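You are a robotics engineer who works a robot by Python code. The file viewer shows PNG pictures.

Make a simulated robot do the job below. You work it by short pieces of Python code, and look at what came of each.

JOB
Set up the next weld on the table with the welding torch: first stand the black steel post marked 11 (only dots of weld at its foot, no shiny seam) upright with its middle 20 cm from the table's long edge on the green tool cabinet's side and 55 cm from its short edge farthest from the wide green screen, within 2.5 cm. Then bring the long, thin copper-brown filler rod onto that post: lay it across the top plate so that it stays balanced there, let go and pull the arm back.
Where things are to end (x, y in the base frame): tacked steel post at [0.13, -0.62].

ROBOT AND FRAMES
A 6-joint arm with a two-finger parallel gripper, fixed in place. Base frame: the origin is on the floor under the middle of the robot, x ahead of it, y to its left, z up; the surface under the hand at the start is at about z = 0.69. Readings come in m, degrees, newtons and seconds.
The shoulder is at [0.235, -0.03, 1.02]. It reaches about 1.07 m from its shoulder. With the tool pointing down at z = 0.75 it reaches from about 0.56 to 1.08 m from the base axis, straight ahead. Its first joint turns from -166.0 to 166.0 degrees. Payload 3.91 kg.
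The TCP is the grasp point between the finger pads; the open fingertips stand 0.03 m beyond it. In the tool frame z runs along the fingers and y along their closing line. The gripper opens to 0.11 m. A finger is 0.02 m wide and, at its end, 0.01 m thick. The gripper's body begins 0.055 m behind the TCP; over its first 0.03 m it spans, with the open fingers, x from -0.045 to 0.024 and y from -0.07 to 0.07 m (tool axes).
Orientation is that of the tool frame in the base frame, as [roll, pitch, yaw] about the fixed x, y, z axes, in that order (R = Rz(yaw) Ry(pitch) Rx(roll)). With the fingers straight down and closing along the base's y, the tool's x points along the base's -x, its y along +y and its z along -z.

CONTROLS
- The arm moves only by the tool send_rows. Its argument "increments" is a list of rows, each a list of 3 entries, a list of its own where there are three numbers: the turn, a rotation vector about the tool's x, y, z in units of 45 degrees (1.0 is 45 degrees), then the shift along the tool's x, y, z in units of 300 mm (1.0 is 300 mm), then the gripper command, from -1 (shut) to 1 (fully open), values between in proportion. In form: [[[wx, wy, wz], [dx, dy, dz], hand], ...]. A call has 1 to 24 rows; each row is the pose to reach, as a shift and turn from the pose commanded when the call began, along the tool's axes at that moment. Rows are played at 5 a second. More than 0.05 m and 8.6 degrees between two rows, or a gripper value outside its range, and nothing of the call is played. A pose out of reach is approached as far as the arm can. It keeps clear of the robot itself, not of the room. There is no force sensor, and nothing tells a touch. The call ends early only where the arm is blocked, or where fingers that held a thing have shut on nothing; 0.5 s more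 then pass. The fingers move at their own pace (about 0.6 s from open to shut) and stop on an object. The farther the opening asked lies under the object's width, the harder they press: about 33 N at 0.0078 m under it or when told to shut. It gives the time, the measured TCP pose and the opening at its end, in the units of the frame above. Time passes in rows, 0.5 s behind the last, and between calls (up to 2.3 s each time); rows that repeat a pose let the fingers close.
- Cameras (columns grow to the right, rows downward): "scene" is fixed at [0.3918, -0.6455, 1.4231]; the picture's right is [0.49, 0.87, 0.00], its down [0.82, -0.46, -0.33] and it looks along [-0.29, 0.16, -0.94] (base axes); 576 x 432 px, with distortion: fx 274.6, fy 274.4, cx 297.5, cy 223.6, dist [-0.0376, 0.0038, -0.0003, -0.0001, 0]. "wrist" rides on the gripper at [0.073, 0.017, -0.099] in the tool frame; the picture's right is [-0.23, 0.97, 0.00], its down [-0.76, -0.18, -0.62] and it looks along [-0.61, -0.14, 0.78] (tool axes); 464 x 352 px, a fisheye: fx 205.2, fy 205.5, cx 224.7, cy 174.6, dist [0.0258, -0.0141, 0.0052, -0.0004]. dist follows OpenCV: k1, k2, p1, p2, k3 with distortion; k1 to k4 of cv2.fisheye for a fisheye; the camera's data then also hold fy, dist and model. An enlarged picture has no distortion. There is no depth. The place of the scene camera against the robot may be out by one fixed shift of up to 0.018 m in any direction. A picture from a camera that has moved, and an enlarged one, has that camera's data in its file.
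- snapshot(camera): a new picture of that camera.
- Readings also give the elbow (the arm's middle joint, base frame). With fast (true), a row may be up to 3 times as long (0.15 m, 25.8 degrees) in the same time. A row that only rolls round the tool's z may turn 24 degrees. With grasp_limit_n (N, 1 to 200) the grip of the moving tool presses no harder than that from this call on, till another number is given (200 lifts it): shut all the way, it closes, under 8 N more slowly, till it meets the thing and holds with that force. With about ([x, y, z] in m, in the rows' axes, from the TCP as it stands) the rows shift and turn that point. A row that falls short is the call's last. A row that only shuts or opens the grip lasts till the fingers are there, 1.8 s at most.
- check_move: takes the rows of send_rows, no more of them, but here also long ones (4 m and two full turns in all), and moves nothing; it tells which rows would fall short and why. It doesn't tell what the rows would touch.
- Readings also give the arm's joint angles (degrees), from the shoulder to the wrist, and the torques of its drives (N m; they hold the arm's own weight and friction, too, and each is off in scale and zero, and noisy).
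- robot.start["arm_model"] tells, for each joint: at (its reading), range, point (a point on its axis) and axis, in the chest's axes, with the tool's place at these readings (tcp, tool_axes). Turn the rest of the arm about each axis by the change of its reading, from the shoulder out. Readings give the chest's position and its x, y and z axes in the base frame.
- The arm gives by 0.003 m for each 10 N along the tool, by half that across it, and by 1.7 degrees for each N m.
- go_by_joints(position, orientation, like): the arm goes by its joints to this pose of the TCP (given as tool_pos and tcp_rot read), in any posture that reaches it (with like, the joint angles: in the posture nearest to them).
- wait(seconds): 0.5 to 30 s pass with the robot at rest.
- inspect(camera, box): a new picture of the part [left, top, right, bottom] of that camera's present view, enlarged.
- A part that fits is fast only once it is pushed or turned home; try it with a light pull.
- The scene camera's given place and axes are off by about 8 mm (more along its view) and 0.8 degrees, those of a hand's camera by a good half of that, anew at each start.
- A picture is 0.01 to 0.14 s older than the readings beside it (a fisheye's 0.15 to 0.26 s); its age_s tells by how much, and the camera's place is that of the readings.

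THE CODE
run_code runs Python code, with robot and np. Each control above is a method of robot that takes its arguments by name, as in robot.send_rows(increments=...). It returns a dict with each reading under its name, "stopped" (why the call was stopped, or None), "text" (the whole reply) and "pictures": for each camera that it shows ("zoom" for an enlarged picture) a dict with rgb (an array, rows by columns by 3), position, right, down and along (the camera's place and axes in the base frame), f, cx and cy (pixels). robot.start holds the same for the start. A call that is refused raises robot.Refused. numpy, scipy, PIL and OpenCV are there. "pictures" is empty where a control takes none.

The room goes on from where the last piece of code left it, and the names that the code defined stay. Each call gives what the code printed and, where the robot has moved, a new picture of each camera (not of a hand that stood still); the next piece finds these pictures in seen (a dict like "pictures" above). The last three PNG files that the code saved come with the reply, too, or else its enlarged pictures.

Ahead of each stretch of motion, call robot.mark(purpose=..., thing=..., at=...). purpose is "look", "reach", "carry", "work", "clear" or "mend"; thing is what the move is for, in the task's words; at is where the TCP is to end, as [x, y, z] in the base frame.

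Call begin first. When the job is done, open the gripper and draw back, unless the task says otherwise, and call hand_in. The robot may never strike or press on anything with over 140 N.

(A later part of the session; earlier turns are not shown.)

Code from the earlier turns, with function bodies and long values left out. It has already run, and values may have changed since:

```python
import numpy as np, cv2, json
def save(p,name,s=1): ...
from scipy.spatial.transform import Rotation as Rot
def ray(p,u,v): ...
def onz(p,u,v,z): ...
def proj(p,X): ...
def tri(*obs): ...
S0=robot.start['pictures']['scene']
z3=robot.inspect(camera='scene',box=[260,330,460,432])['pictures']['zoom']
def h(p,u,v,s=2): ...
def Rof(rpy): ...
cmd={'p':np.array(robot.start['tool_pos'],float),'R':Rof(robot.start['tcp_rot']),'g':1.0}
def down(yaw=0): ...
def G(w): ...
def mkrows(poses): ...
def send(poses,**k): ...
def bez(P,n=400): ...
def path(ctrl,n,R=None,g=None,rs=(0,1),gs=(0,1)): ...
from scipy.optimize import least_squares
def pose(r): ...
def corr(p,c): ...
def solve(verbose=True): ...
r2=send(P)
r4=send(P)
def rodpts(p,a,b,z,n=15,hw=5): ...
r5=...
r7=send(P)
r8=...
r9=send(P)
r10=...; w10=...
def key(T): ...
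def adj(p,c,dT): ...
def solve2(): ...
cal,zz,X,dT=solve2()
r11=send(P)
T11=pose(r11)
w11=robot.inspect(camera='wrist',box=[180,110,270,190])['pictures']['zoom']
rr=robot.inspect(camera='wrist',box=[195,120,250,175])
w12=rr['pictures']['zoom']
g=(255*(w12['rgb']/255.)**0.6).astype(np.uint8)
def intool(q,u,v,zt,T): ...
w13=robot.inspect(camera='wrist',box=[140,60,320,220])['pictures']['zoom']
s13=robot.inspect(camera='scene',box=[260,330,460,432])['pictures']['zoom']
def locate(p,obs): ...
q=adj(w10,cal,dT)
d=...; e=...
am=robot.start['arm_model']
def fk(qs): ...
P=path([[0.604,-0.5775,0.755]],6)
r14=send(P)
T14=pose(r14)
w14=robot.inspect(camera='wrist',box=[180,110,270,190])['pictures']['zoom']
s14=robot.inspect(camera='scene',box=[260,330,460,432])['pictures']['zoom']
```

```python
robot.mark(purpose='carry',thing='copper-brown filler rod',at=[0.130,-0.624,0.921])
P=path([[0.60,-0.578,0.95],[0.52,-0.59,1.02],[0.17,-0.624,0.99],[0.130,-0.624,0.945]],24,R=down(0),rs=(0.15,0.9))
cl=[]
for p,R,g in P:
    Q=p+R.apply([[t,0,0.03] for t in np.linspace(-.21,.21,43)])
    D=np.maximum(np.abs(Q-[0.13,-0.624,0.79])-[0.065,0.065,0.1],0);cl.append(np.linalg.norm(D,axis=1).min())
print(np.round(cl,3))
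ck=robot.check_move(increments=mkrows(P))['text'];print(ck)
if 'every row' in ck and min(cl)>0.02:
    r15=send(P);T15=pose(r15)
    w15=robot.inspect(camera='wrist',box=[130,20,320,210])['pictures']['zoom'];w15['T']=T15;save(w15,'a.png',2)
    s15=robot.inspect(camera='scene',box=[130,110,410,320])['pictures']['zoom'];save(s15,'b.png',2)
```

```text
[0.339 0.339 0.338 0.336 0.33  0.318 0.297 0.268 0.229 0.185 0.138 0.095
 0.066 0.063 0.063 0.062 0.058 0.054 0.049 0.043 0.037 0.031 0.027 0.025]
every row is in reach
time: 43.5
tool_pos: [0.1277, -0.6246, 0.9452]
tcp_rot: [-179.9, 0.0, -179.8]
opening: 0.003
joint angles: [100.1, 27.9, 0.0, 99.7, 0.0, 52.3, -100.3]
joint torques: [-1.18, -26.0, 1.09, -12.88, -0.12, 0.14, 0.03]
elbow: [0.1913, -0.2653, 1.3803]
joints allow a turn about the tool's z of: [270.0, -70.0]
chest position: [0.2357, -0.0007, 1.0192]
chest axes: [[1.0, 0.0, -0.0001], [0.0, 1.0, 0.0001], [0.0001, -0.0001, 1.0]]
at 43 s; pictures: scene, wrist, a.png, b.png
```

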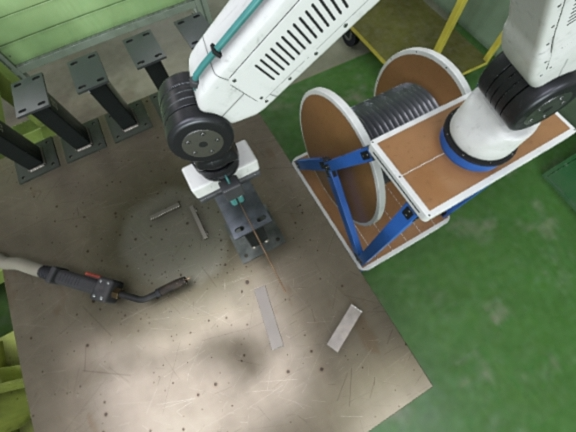

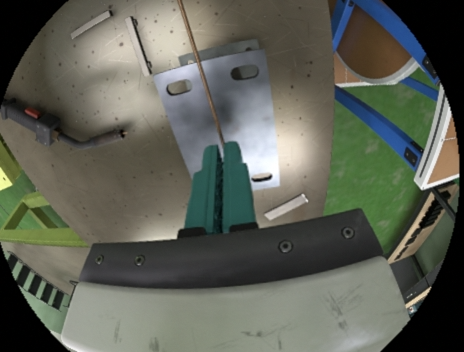

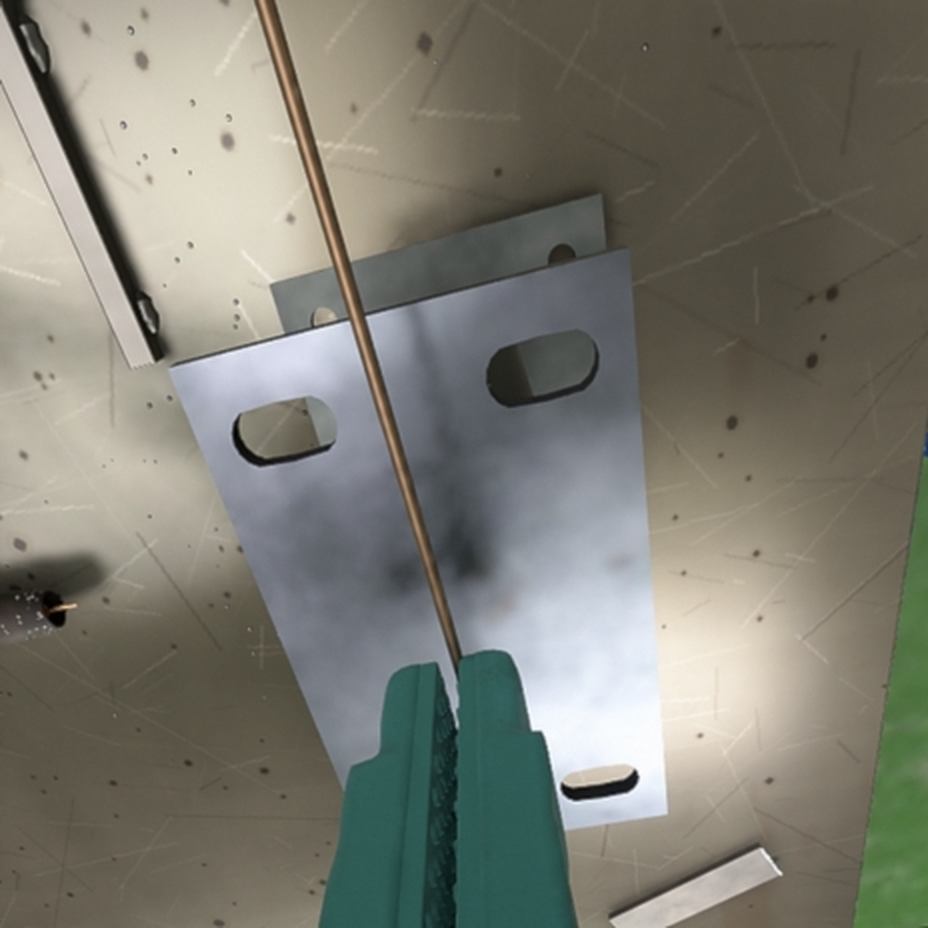

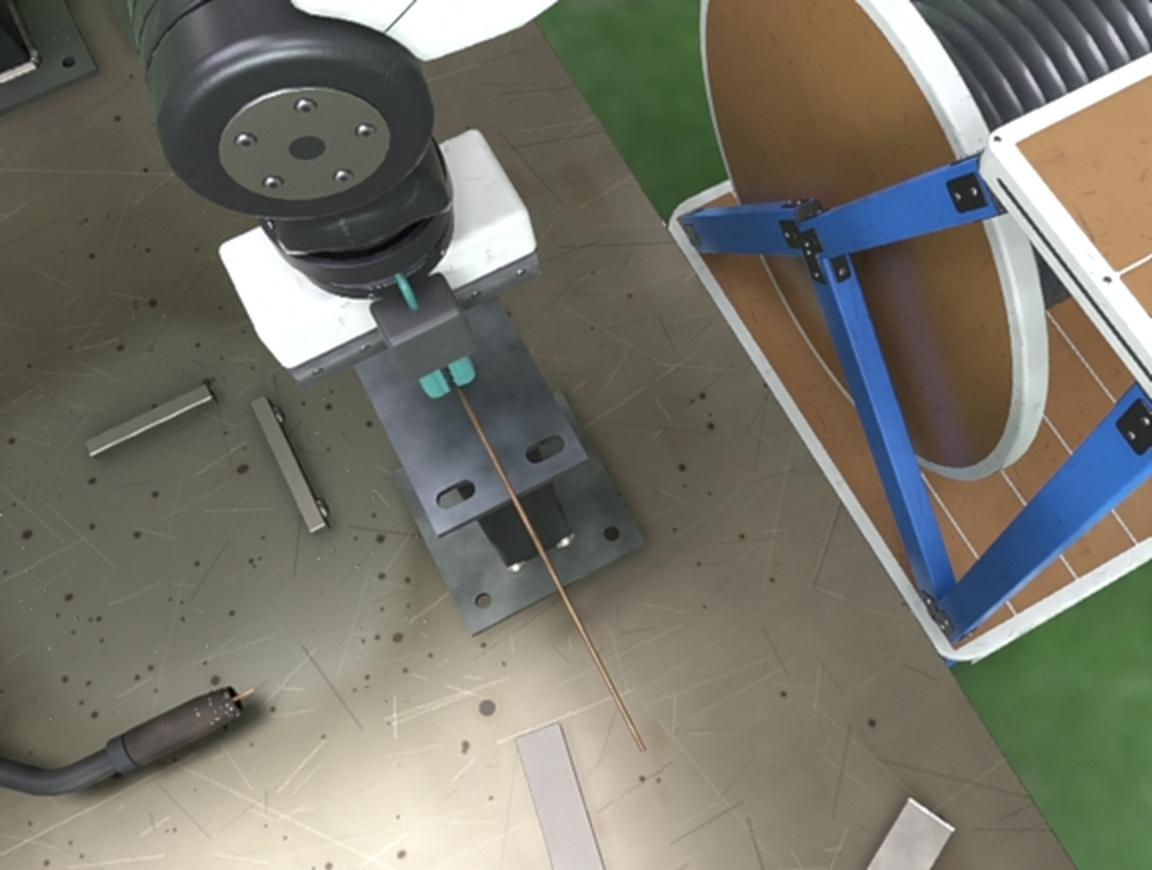

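```python
d,e=locate(w15,dict(qa=(169,369),qb=(629,247),qc=(668,814)));print(d,e,'tcp',T15[0]+d[:3],'gap',T15[0][2]+d[2]-zz[1]-0.030)
print('rod end',onz(*h(corr(s15,cal),644,750),0.9165))
robot.mark(purpose='carry',thing='copper-brown filler rod',at=[0.131,-0.624,0.9203])
P=path([[0.131,-0.624,0.9203]],5)
r16=send(P);T16=pose(r16)
w16=robot.inspect(camera='wrist',box=[120,20,330,220])['pictures']['zoom'];w16['T']=T16;save(w16,'a.png',2)
s16=robot.inspect(camera='scene',box=[195,170,291,242])['pictures']['zoom'];save(s16,'b.png',2)
```

```text
[ 0.0006  0.0002  0.001  -0.0005  0.0018 -0.0024] 0.8156496340860855 tcp [ 0.1283 -0.6244  0.9462] gap 0.026505951242787013
rod end [ 0.3393 -0.6262  0.9165]
time: 44.9
tool_pos: [0.1308, -0.625, 0.9208]
tcp_rot: [-179.9, 0.0, -179.8]
opening: 0.003
joint angles: [100.0, 29.7, 0.0, 100.8, 0.0, 49.5, -100.2]
joint torques: [-0.86, -26.78, 1.1, -11.8, -0.16, 0.09, 0.07]
elbow: [0.1906, -0.2746, 1.3746]
joints allow a turn about the tool's z of: [270.0, -70.0]
chest position: [0.2357, -0.0008, 1.0192]
chest axes: [[1.0, 0.0, -0.0001], [0.0, 1.0, 0.0002], [0.0001, -0.0002, 1.0]]
at 45 s; pictures: scene, wrist, a.png, b.png
```

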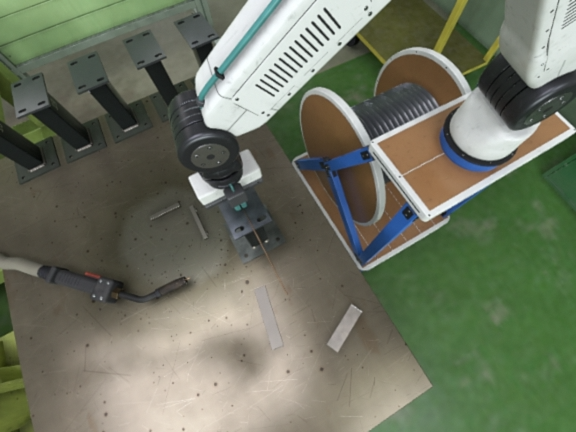

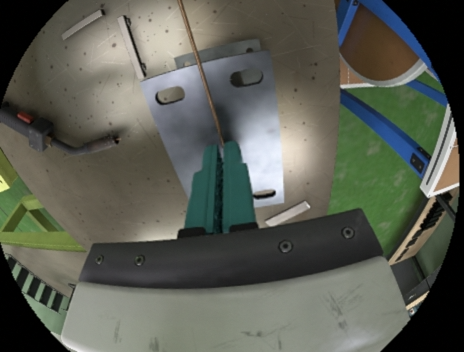

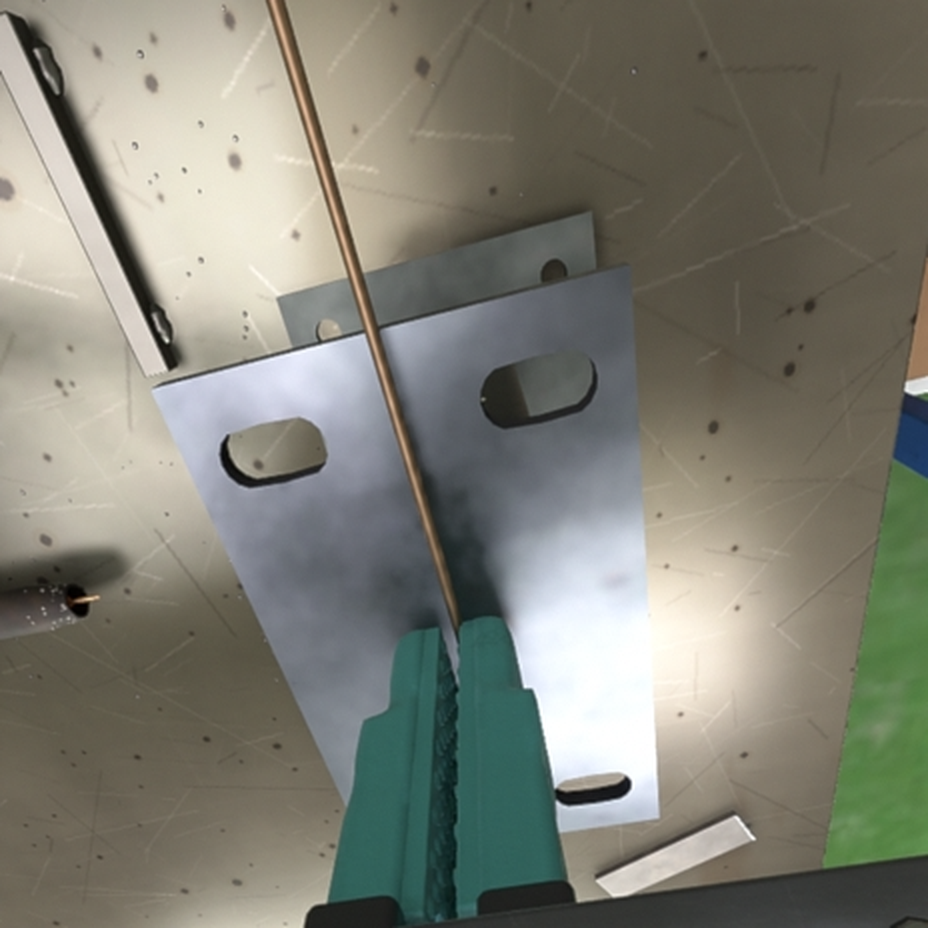

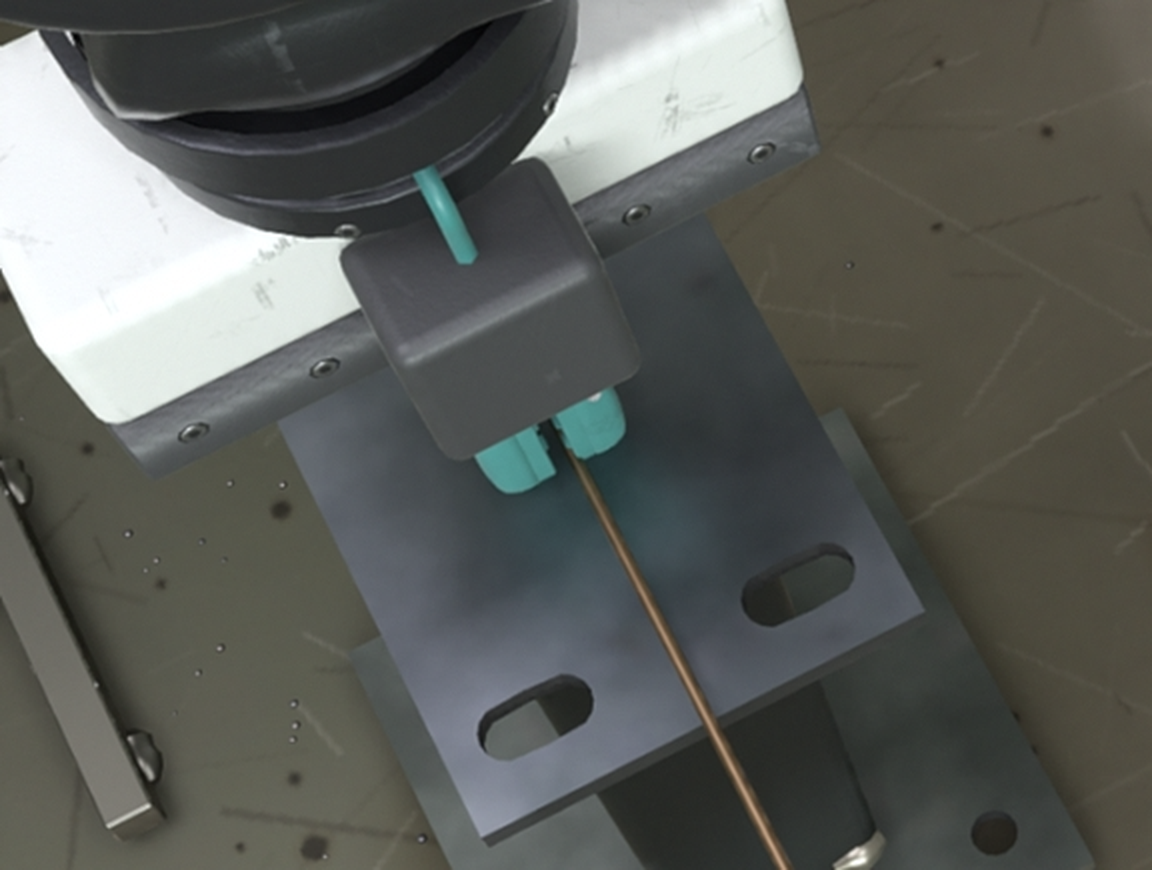

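```python
d,e=locate(w16,dict(qa=(152,388),qb=(629,264),qc=(660,819)));gap=T16[0][2]+d[2]-zz[1]-0.030;print(d,e,'gap',gap)
robot.mark(purpose='clear',thing='copper-brown filler rod',at=[0.131,-0.624,0.9203])
p=cmd['p']-[0,0,float(np.clip(gap-0.0007,0,0.002))]
P=[(p,cmd['R'],G(w)) for w in (0.013,0.032)]
r17=send(P);T17=pose(r17)
w17=robot.inspect(camera='wrist',box=[120,20,330,220])['pictures']['zoom'];w17['T']=T17;save(w17,'a.png',2)
s17=robot.inspect(camera='scene',box=[195,170,291,242])['pictures']['zoom'];save(s17,'b.png',2)
```

```text
[-0.0008  0.0001  0.0012 -0.0016  0.0044 -0.0024] 1.4640834382975842 gap 0.0023612641649915223
time: 45.6
tool_pos: [0.13, -0.6241, 0.9202]
tcp_rot: [180.0, 0.0, -179.8]
opening: 0.0316
joint angles: [100.0, 29.8, 0.0, 100.7, 0.0, 49.5, -100.2]
joint torques: [-1.23, -24.68, 1.27, -9.84, -0.02, 0.18, 0.07]
elbow: [0.1932, -0.276, 1.3722]
joints allow a turn about the tool's z of: [270.0, -70.0]
chest position: [0.2357, -0.0007, 1.0192]
chest axes: [[1.0, 0.0, -0.0001], [0.0, 1.0, 0.0001], [0.0001, -0.0001, 1.0]]
at 46 s; pictures: scene, wrist, a.png, b.png
```

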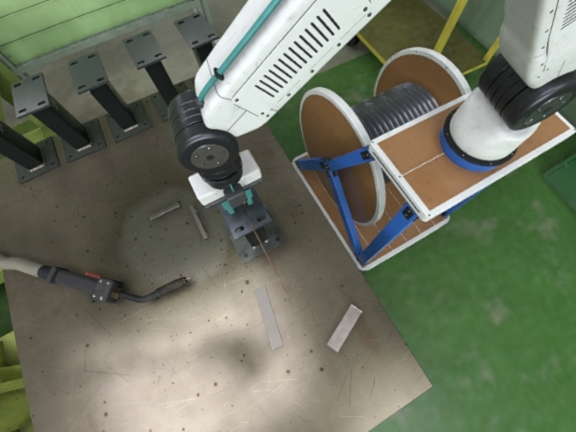

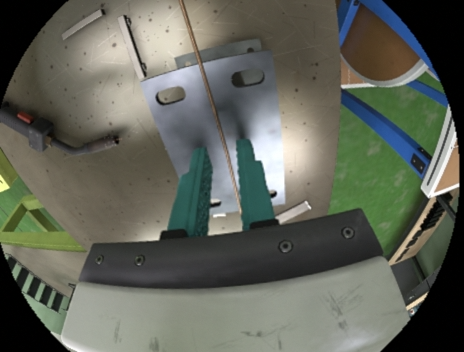

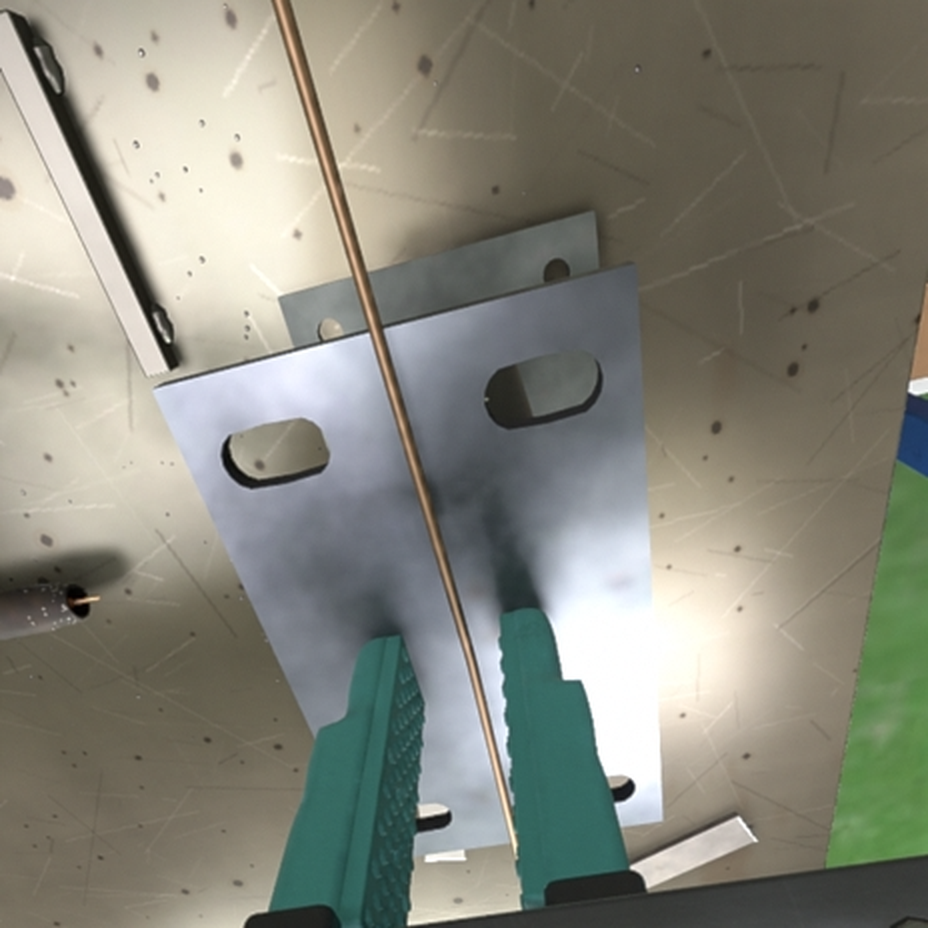

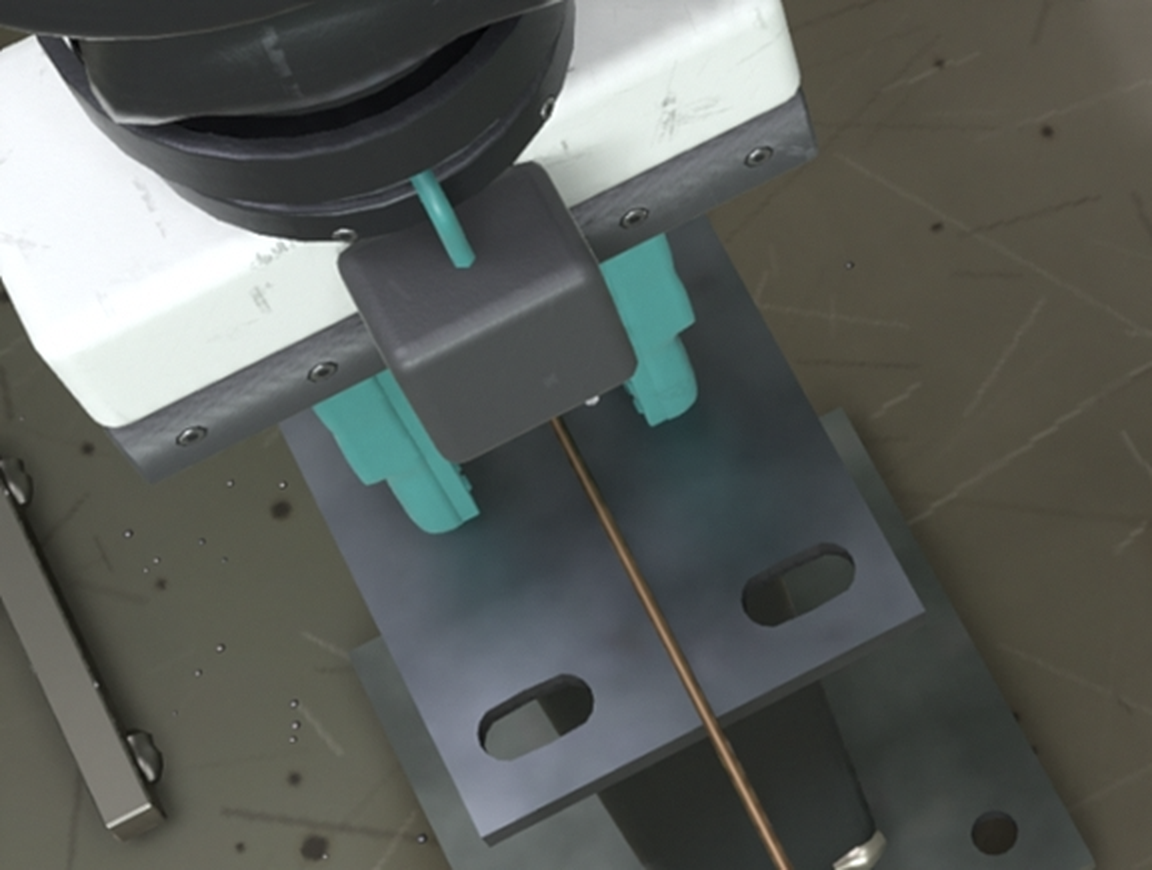

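```python
robot.mark(purpose='clear',thing='copper-brown filler rod',at=[0.35,-0.48,1.12])
P=path([[0.131,-0.624,1.03],[0.14,-0.615,1.10],[0.35,-0.48,1.12]],15,g=1.0,gs=(0.15,0.5))
ck=robot.check_move(increments=mkrows(P))['text'];print(ck)
if 'every row' in ck:
    r18=send(P)
    s18=robot.inspect(camera='scene',box=[130,120,370,300])['pictures']['zoom'];save(s18,'a.png',2)
```

```text
every row is in reach
time: 48.9
tool_pos: [0.3481, -0.4817, 1.1216]
tcp_rot: [180.0, -0.1, -179.8]
opening: 0.11
joint angles: [75.8, 1.3, 0.0, 110.7, -0.1, 68.0, -76.0]
joint torques: [-0.66, -14.67, 1.28, -13.27, -0.05, 0.12, 0.01]
elbow: [0.2495, -0.0771, 1.4483]
joints allow a turn about the tool's z of: [240.0, -90.0]
chest position: [0.2357, -0.0006, 1.0192]
chest axes: [[1.0, 0.0, -0.0001], [0.0, 1.0, 0.0], [0.0001, 0.0, 1.0]]
at 49 s; pictures: scene, wrist, a.png
```

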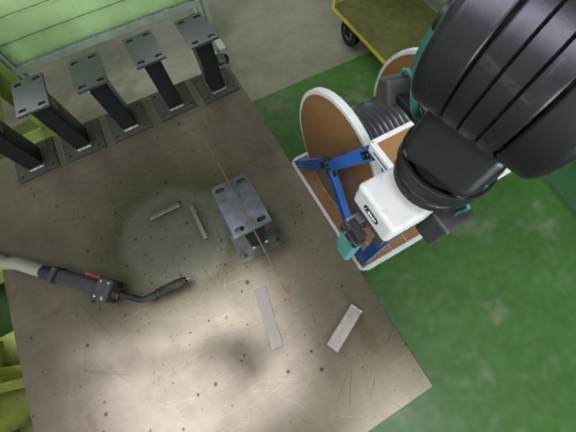

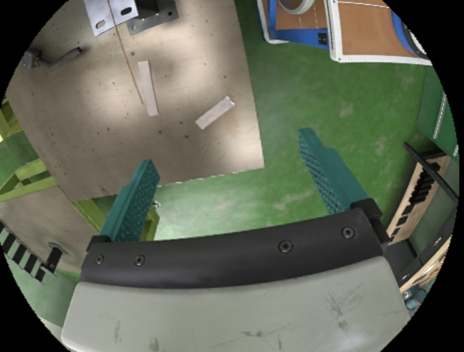

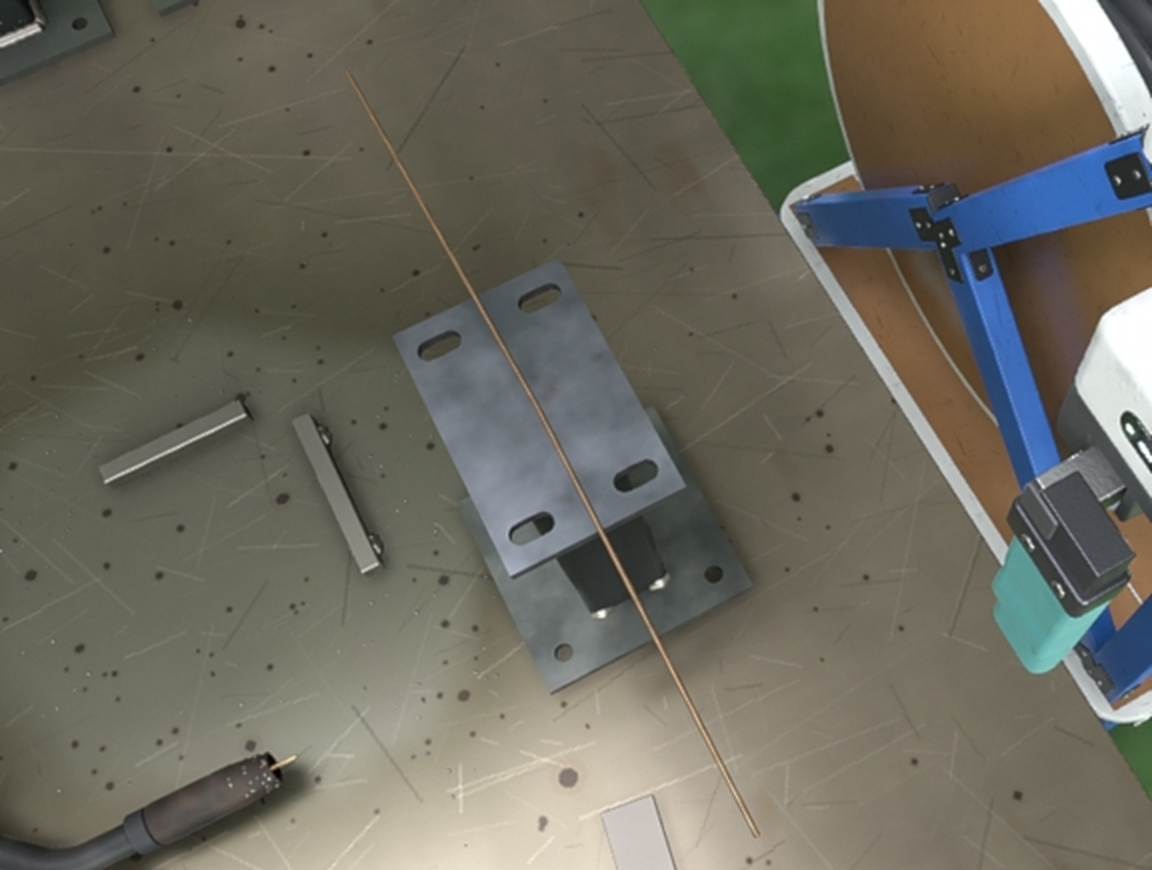

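```python
robot.wait(seconds=2)
s19=robot.inspect(camera='scene',box=[130,120,370,300])['pictures']['zoom']
save((0.5*s19['rgb']+0.5*s18['rgb']).astype(np.uint8),'a.png',2)
w19=robot.inspect(camera='wrist',box=[60,0,220,40])['pictures']['zoom'];save(w19,'b.png',2)
S19=robot.snapshot(camera='scene')['pictures']['scene'];save((0.5*S19['rgb']+0.5*S0['rgb']).astype(np.uint8),'c.png',2)
q=corr(s18,cal);c=np.mean([onz(*h(q,*a),zz[1]) for a in [(391,336),(560,258),(685,484),(511,575)]],0)
print('post',c,'from edges',X['t9'][:2]-c[:2])
A=onz(*h(q,348,71),zz[1]);B=onz(*h(q,757,836),zz[1]);print('rod',A,B,(A+B)/2)
```

```text
post [ 0.1294 -0.6237  0.8897] from edges [0.5447 0.1971]
rod [-0.0819 -0.6271  0.8897] [ 0.3404 -0.6258  0.8897] [ 0.1292 -0.6265  0.8897]
at 51 s; pictures: scene, wrist, a.png, b.png, c.png
```

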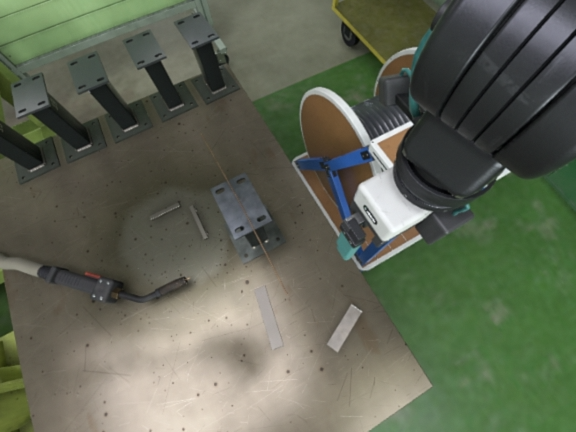

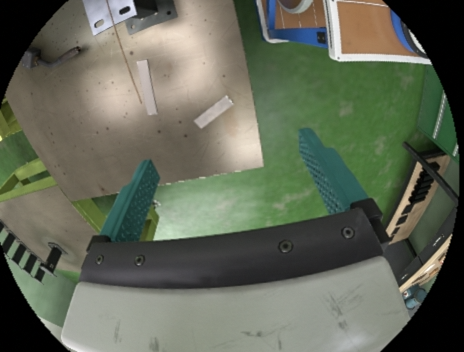

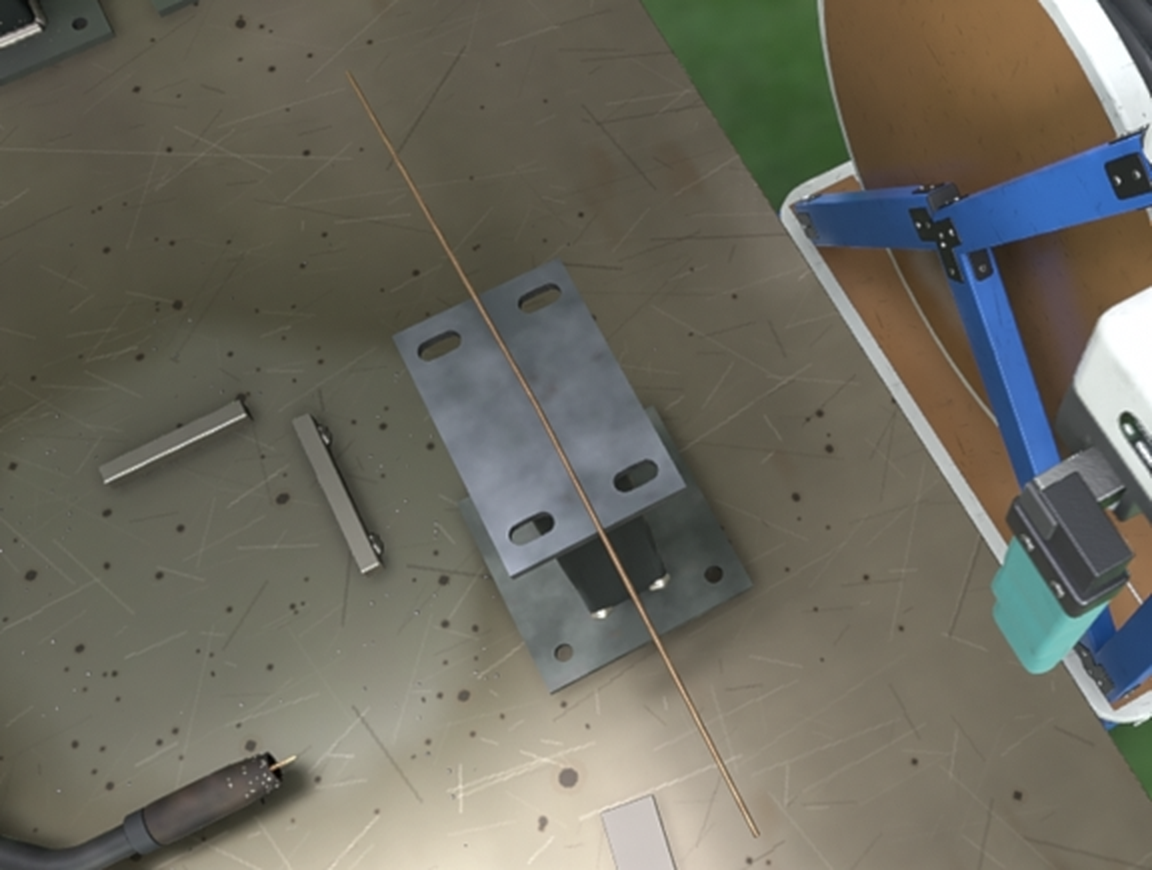

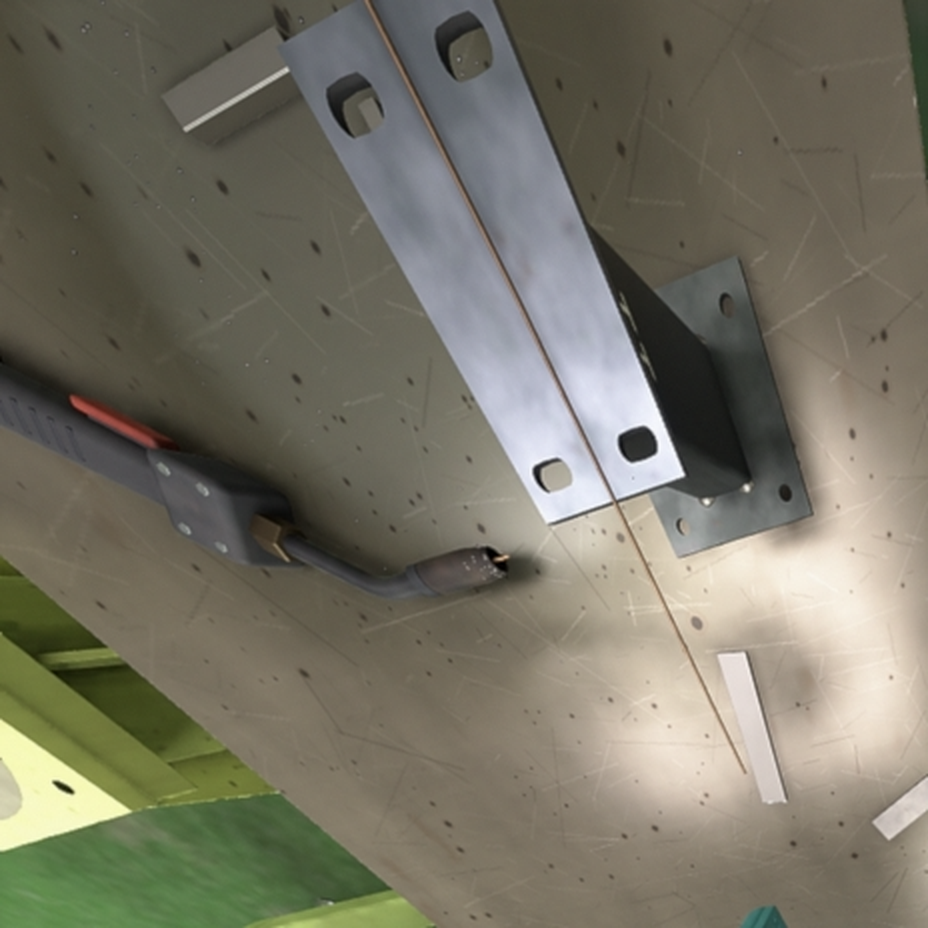

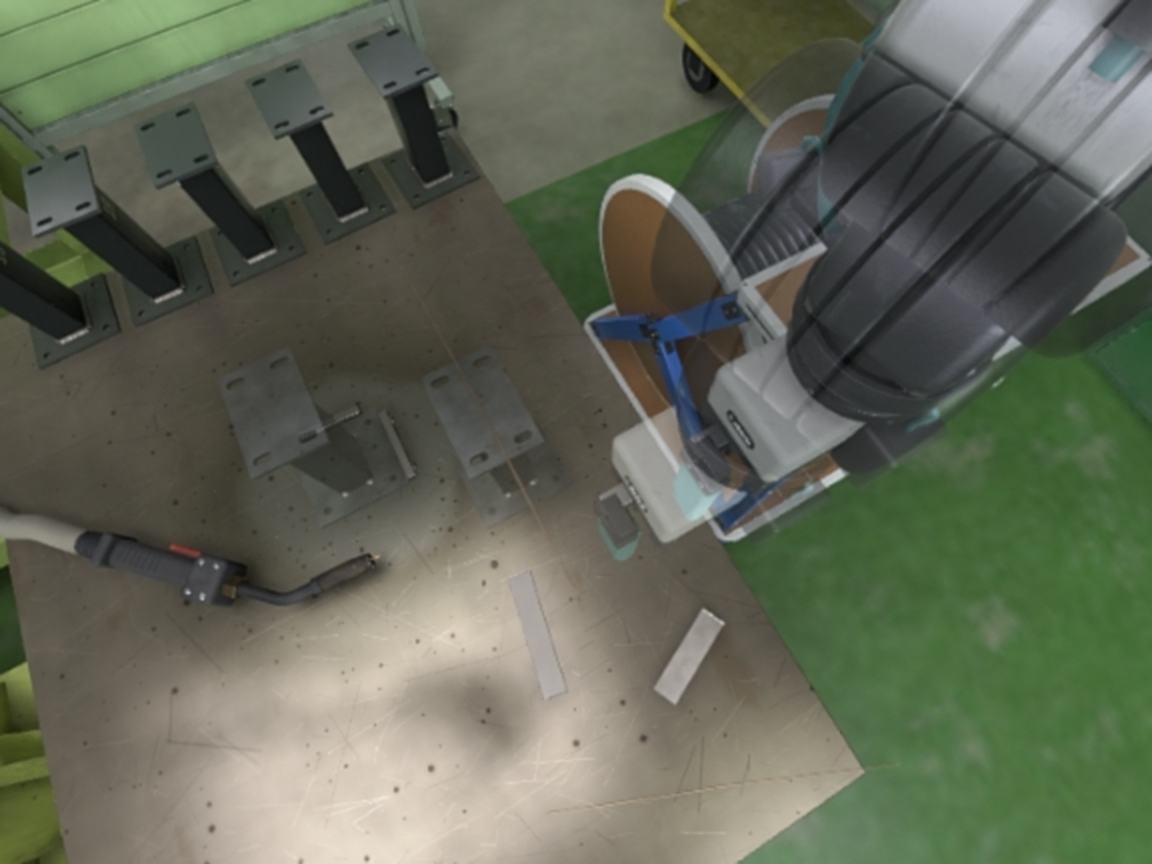

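Request:
hand_in()

```text
Handed in.
```

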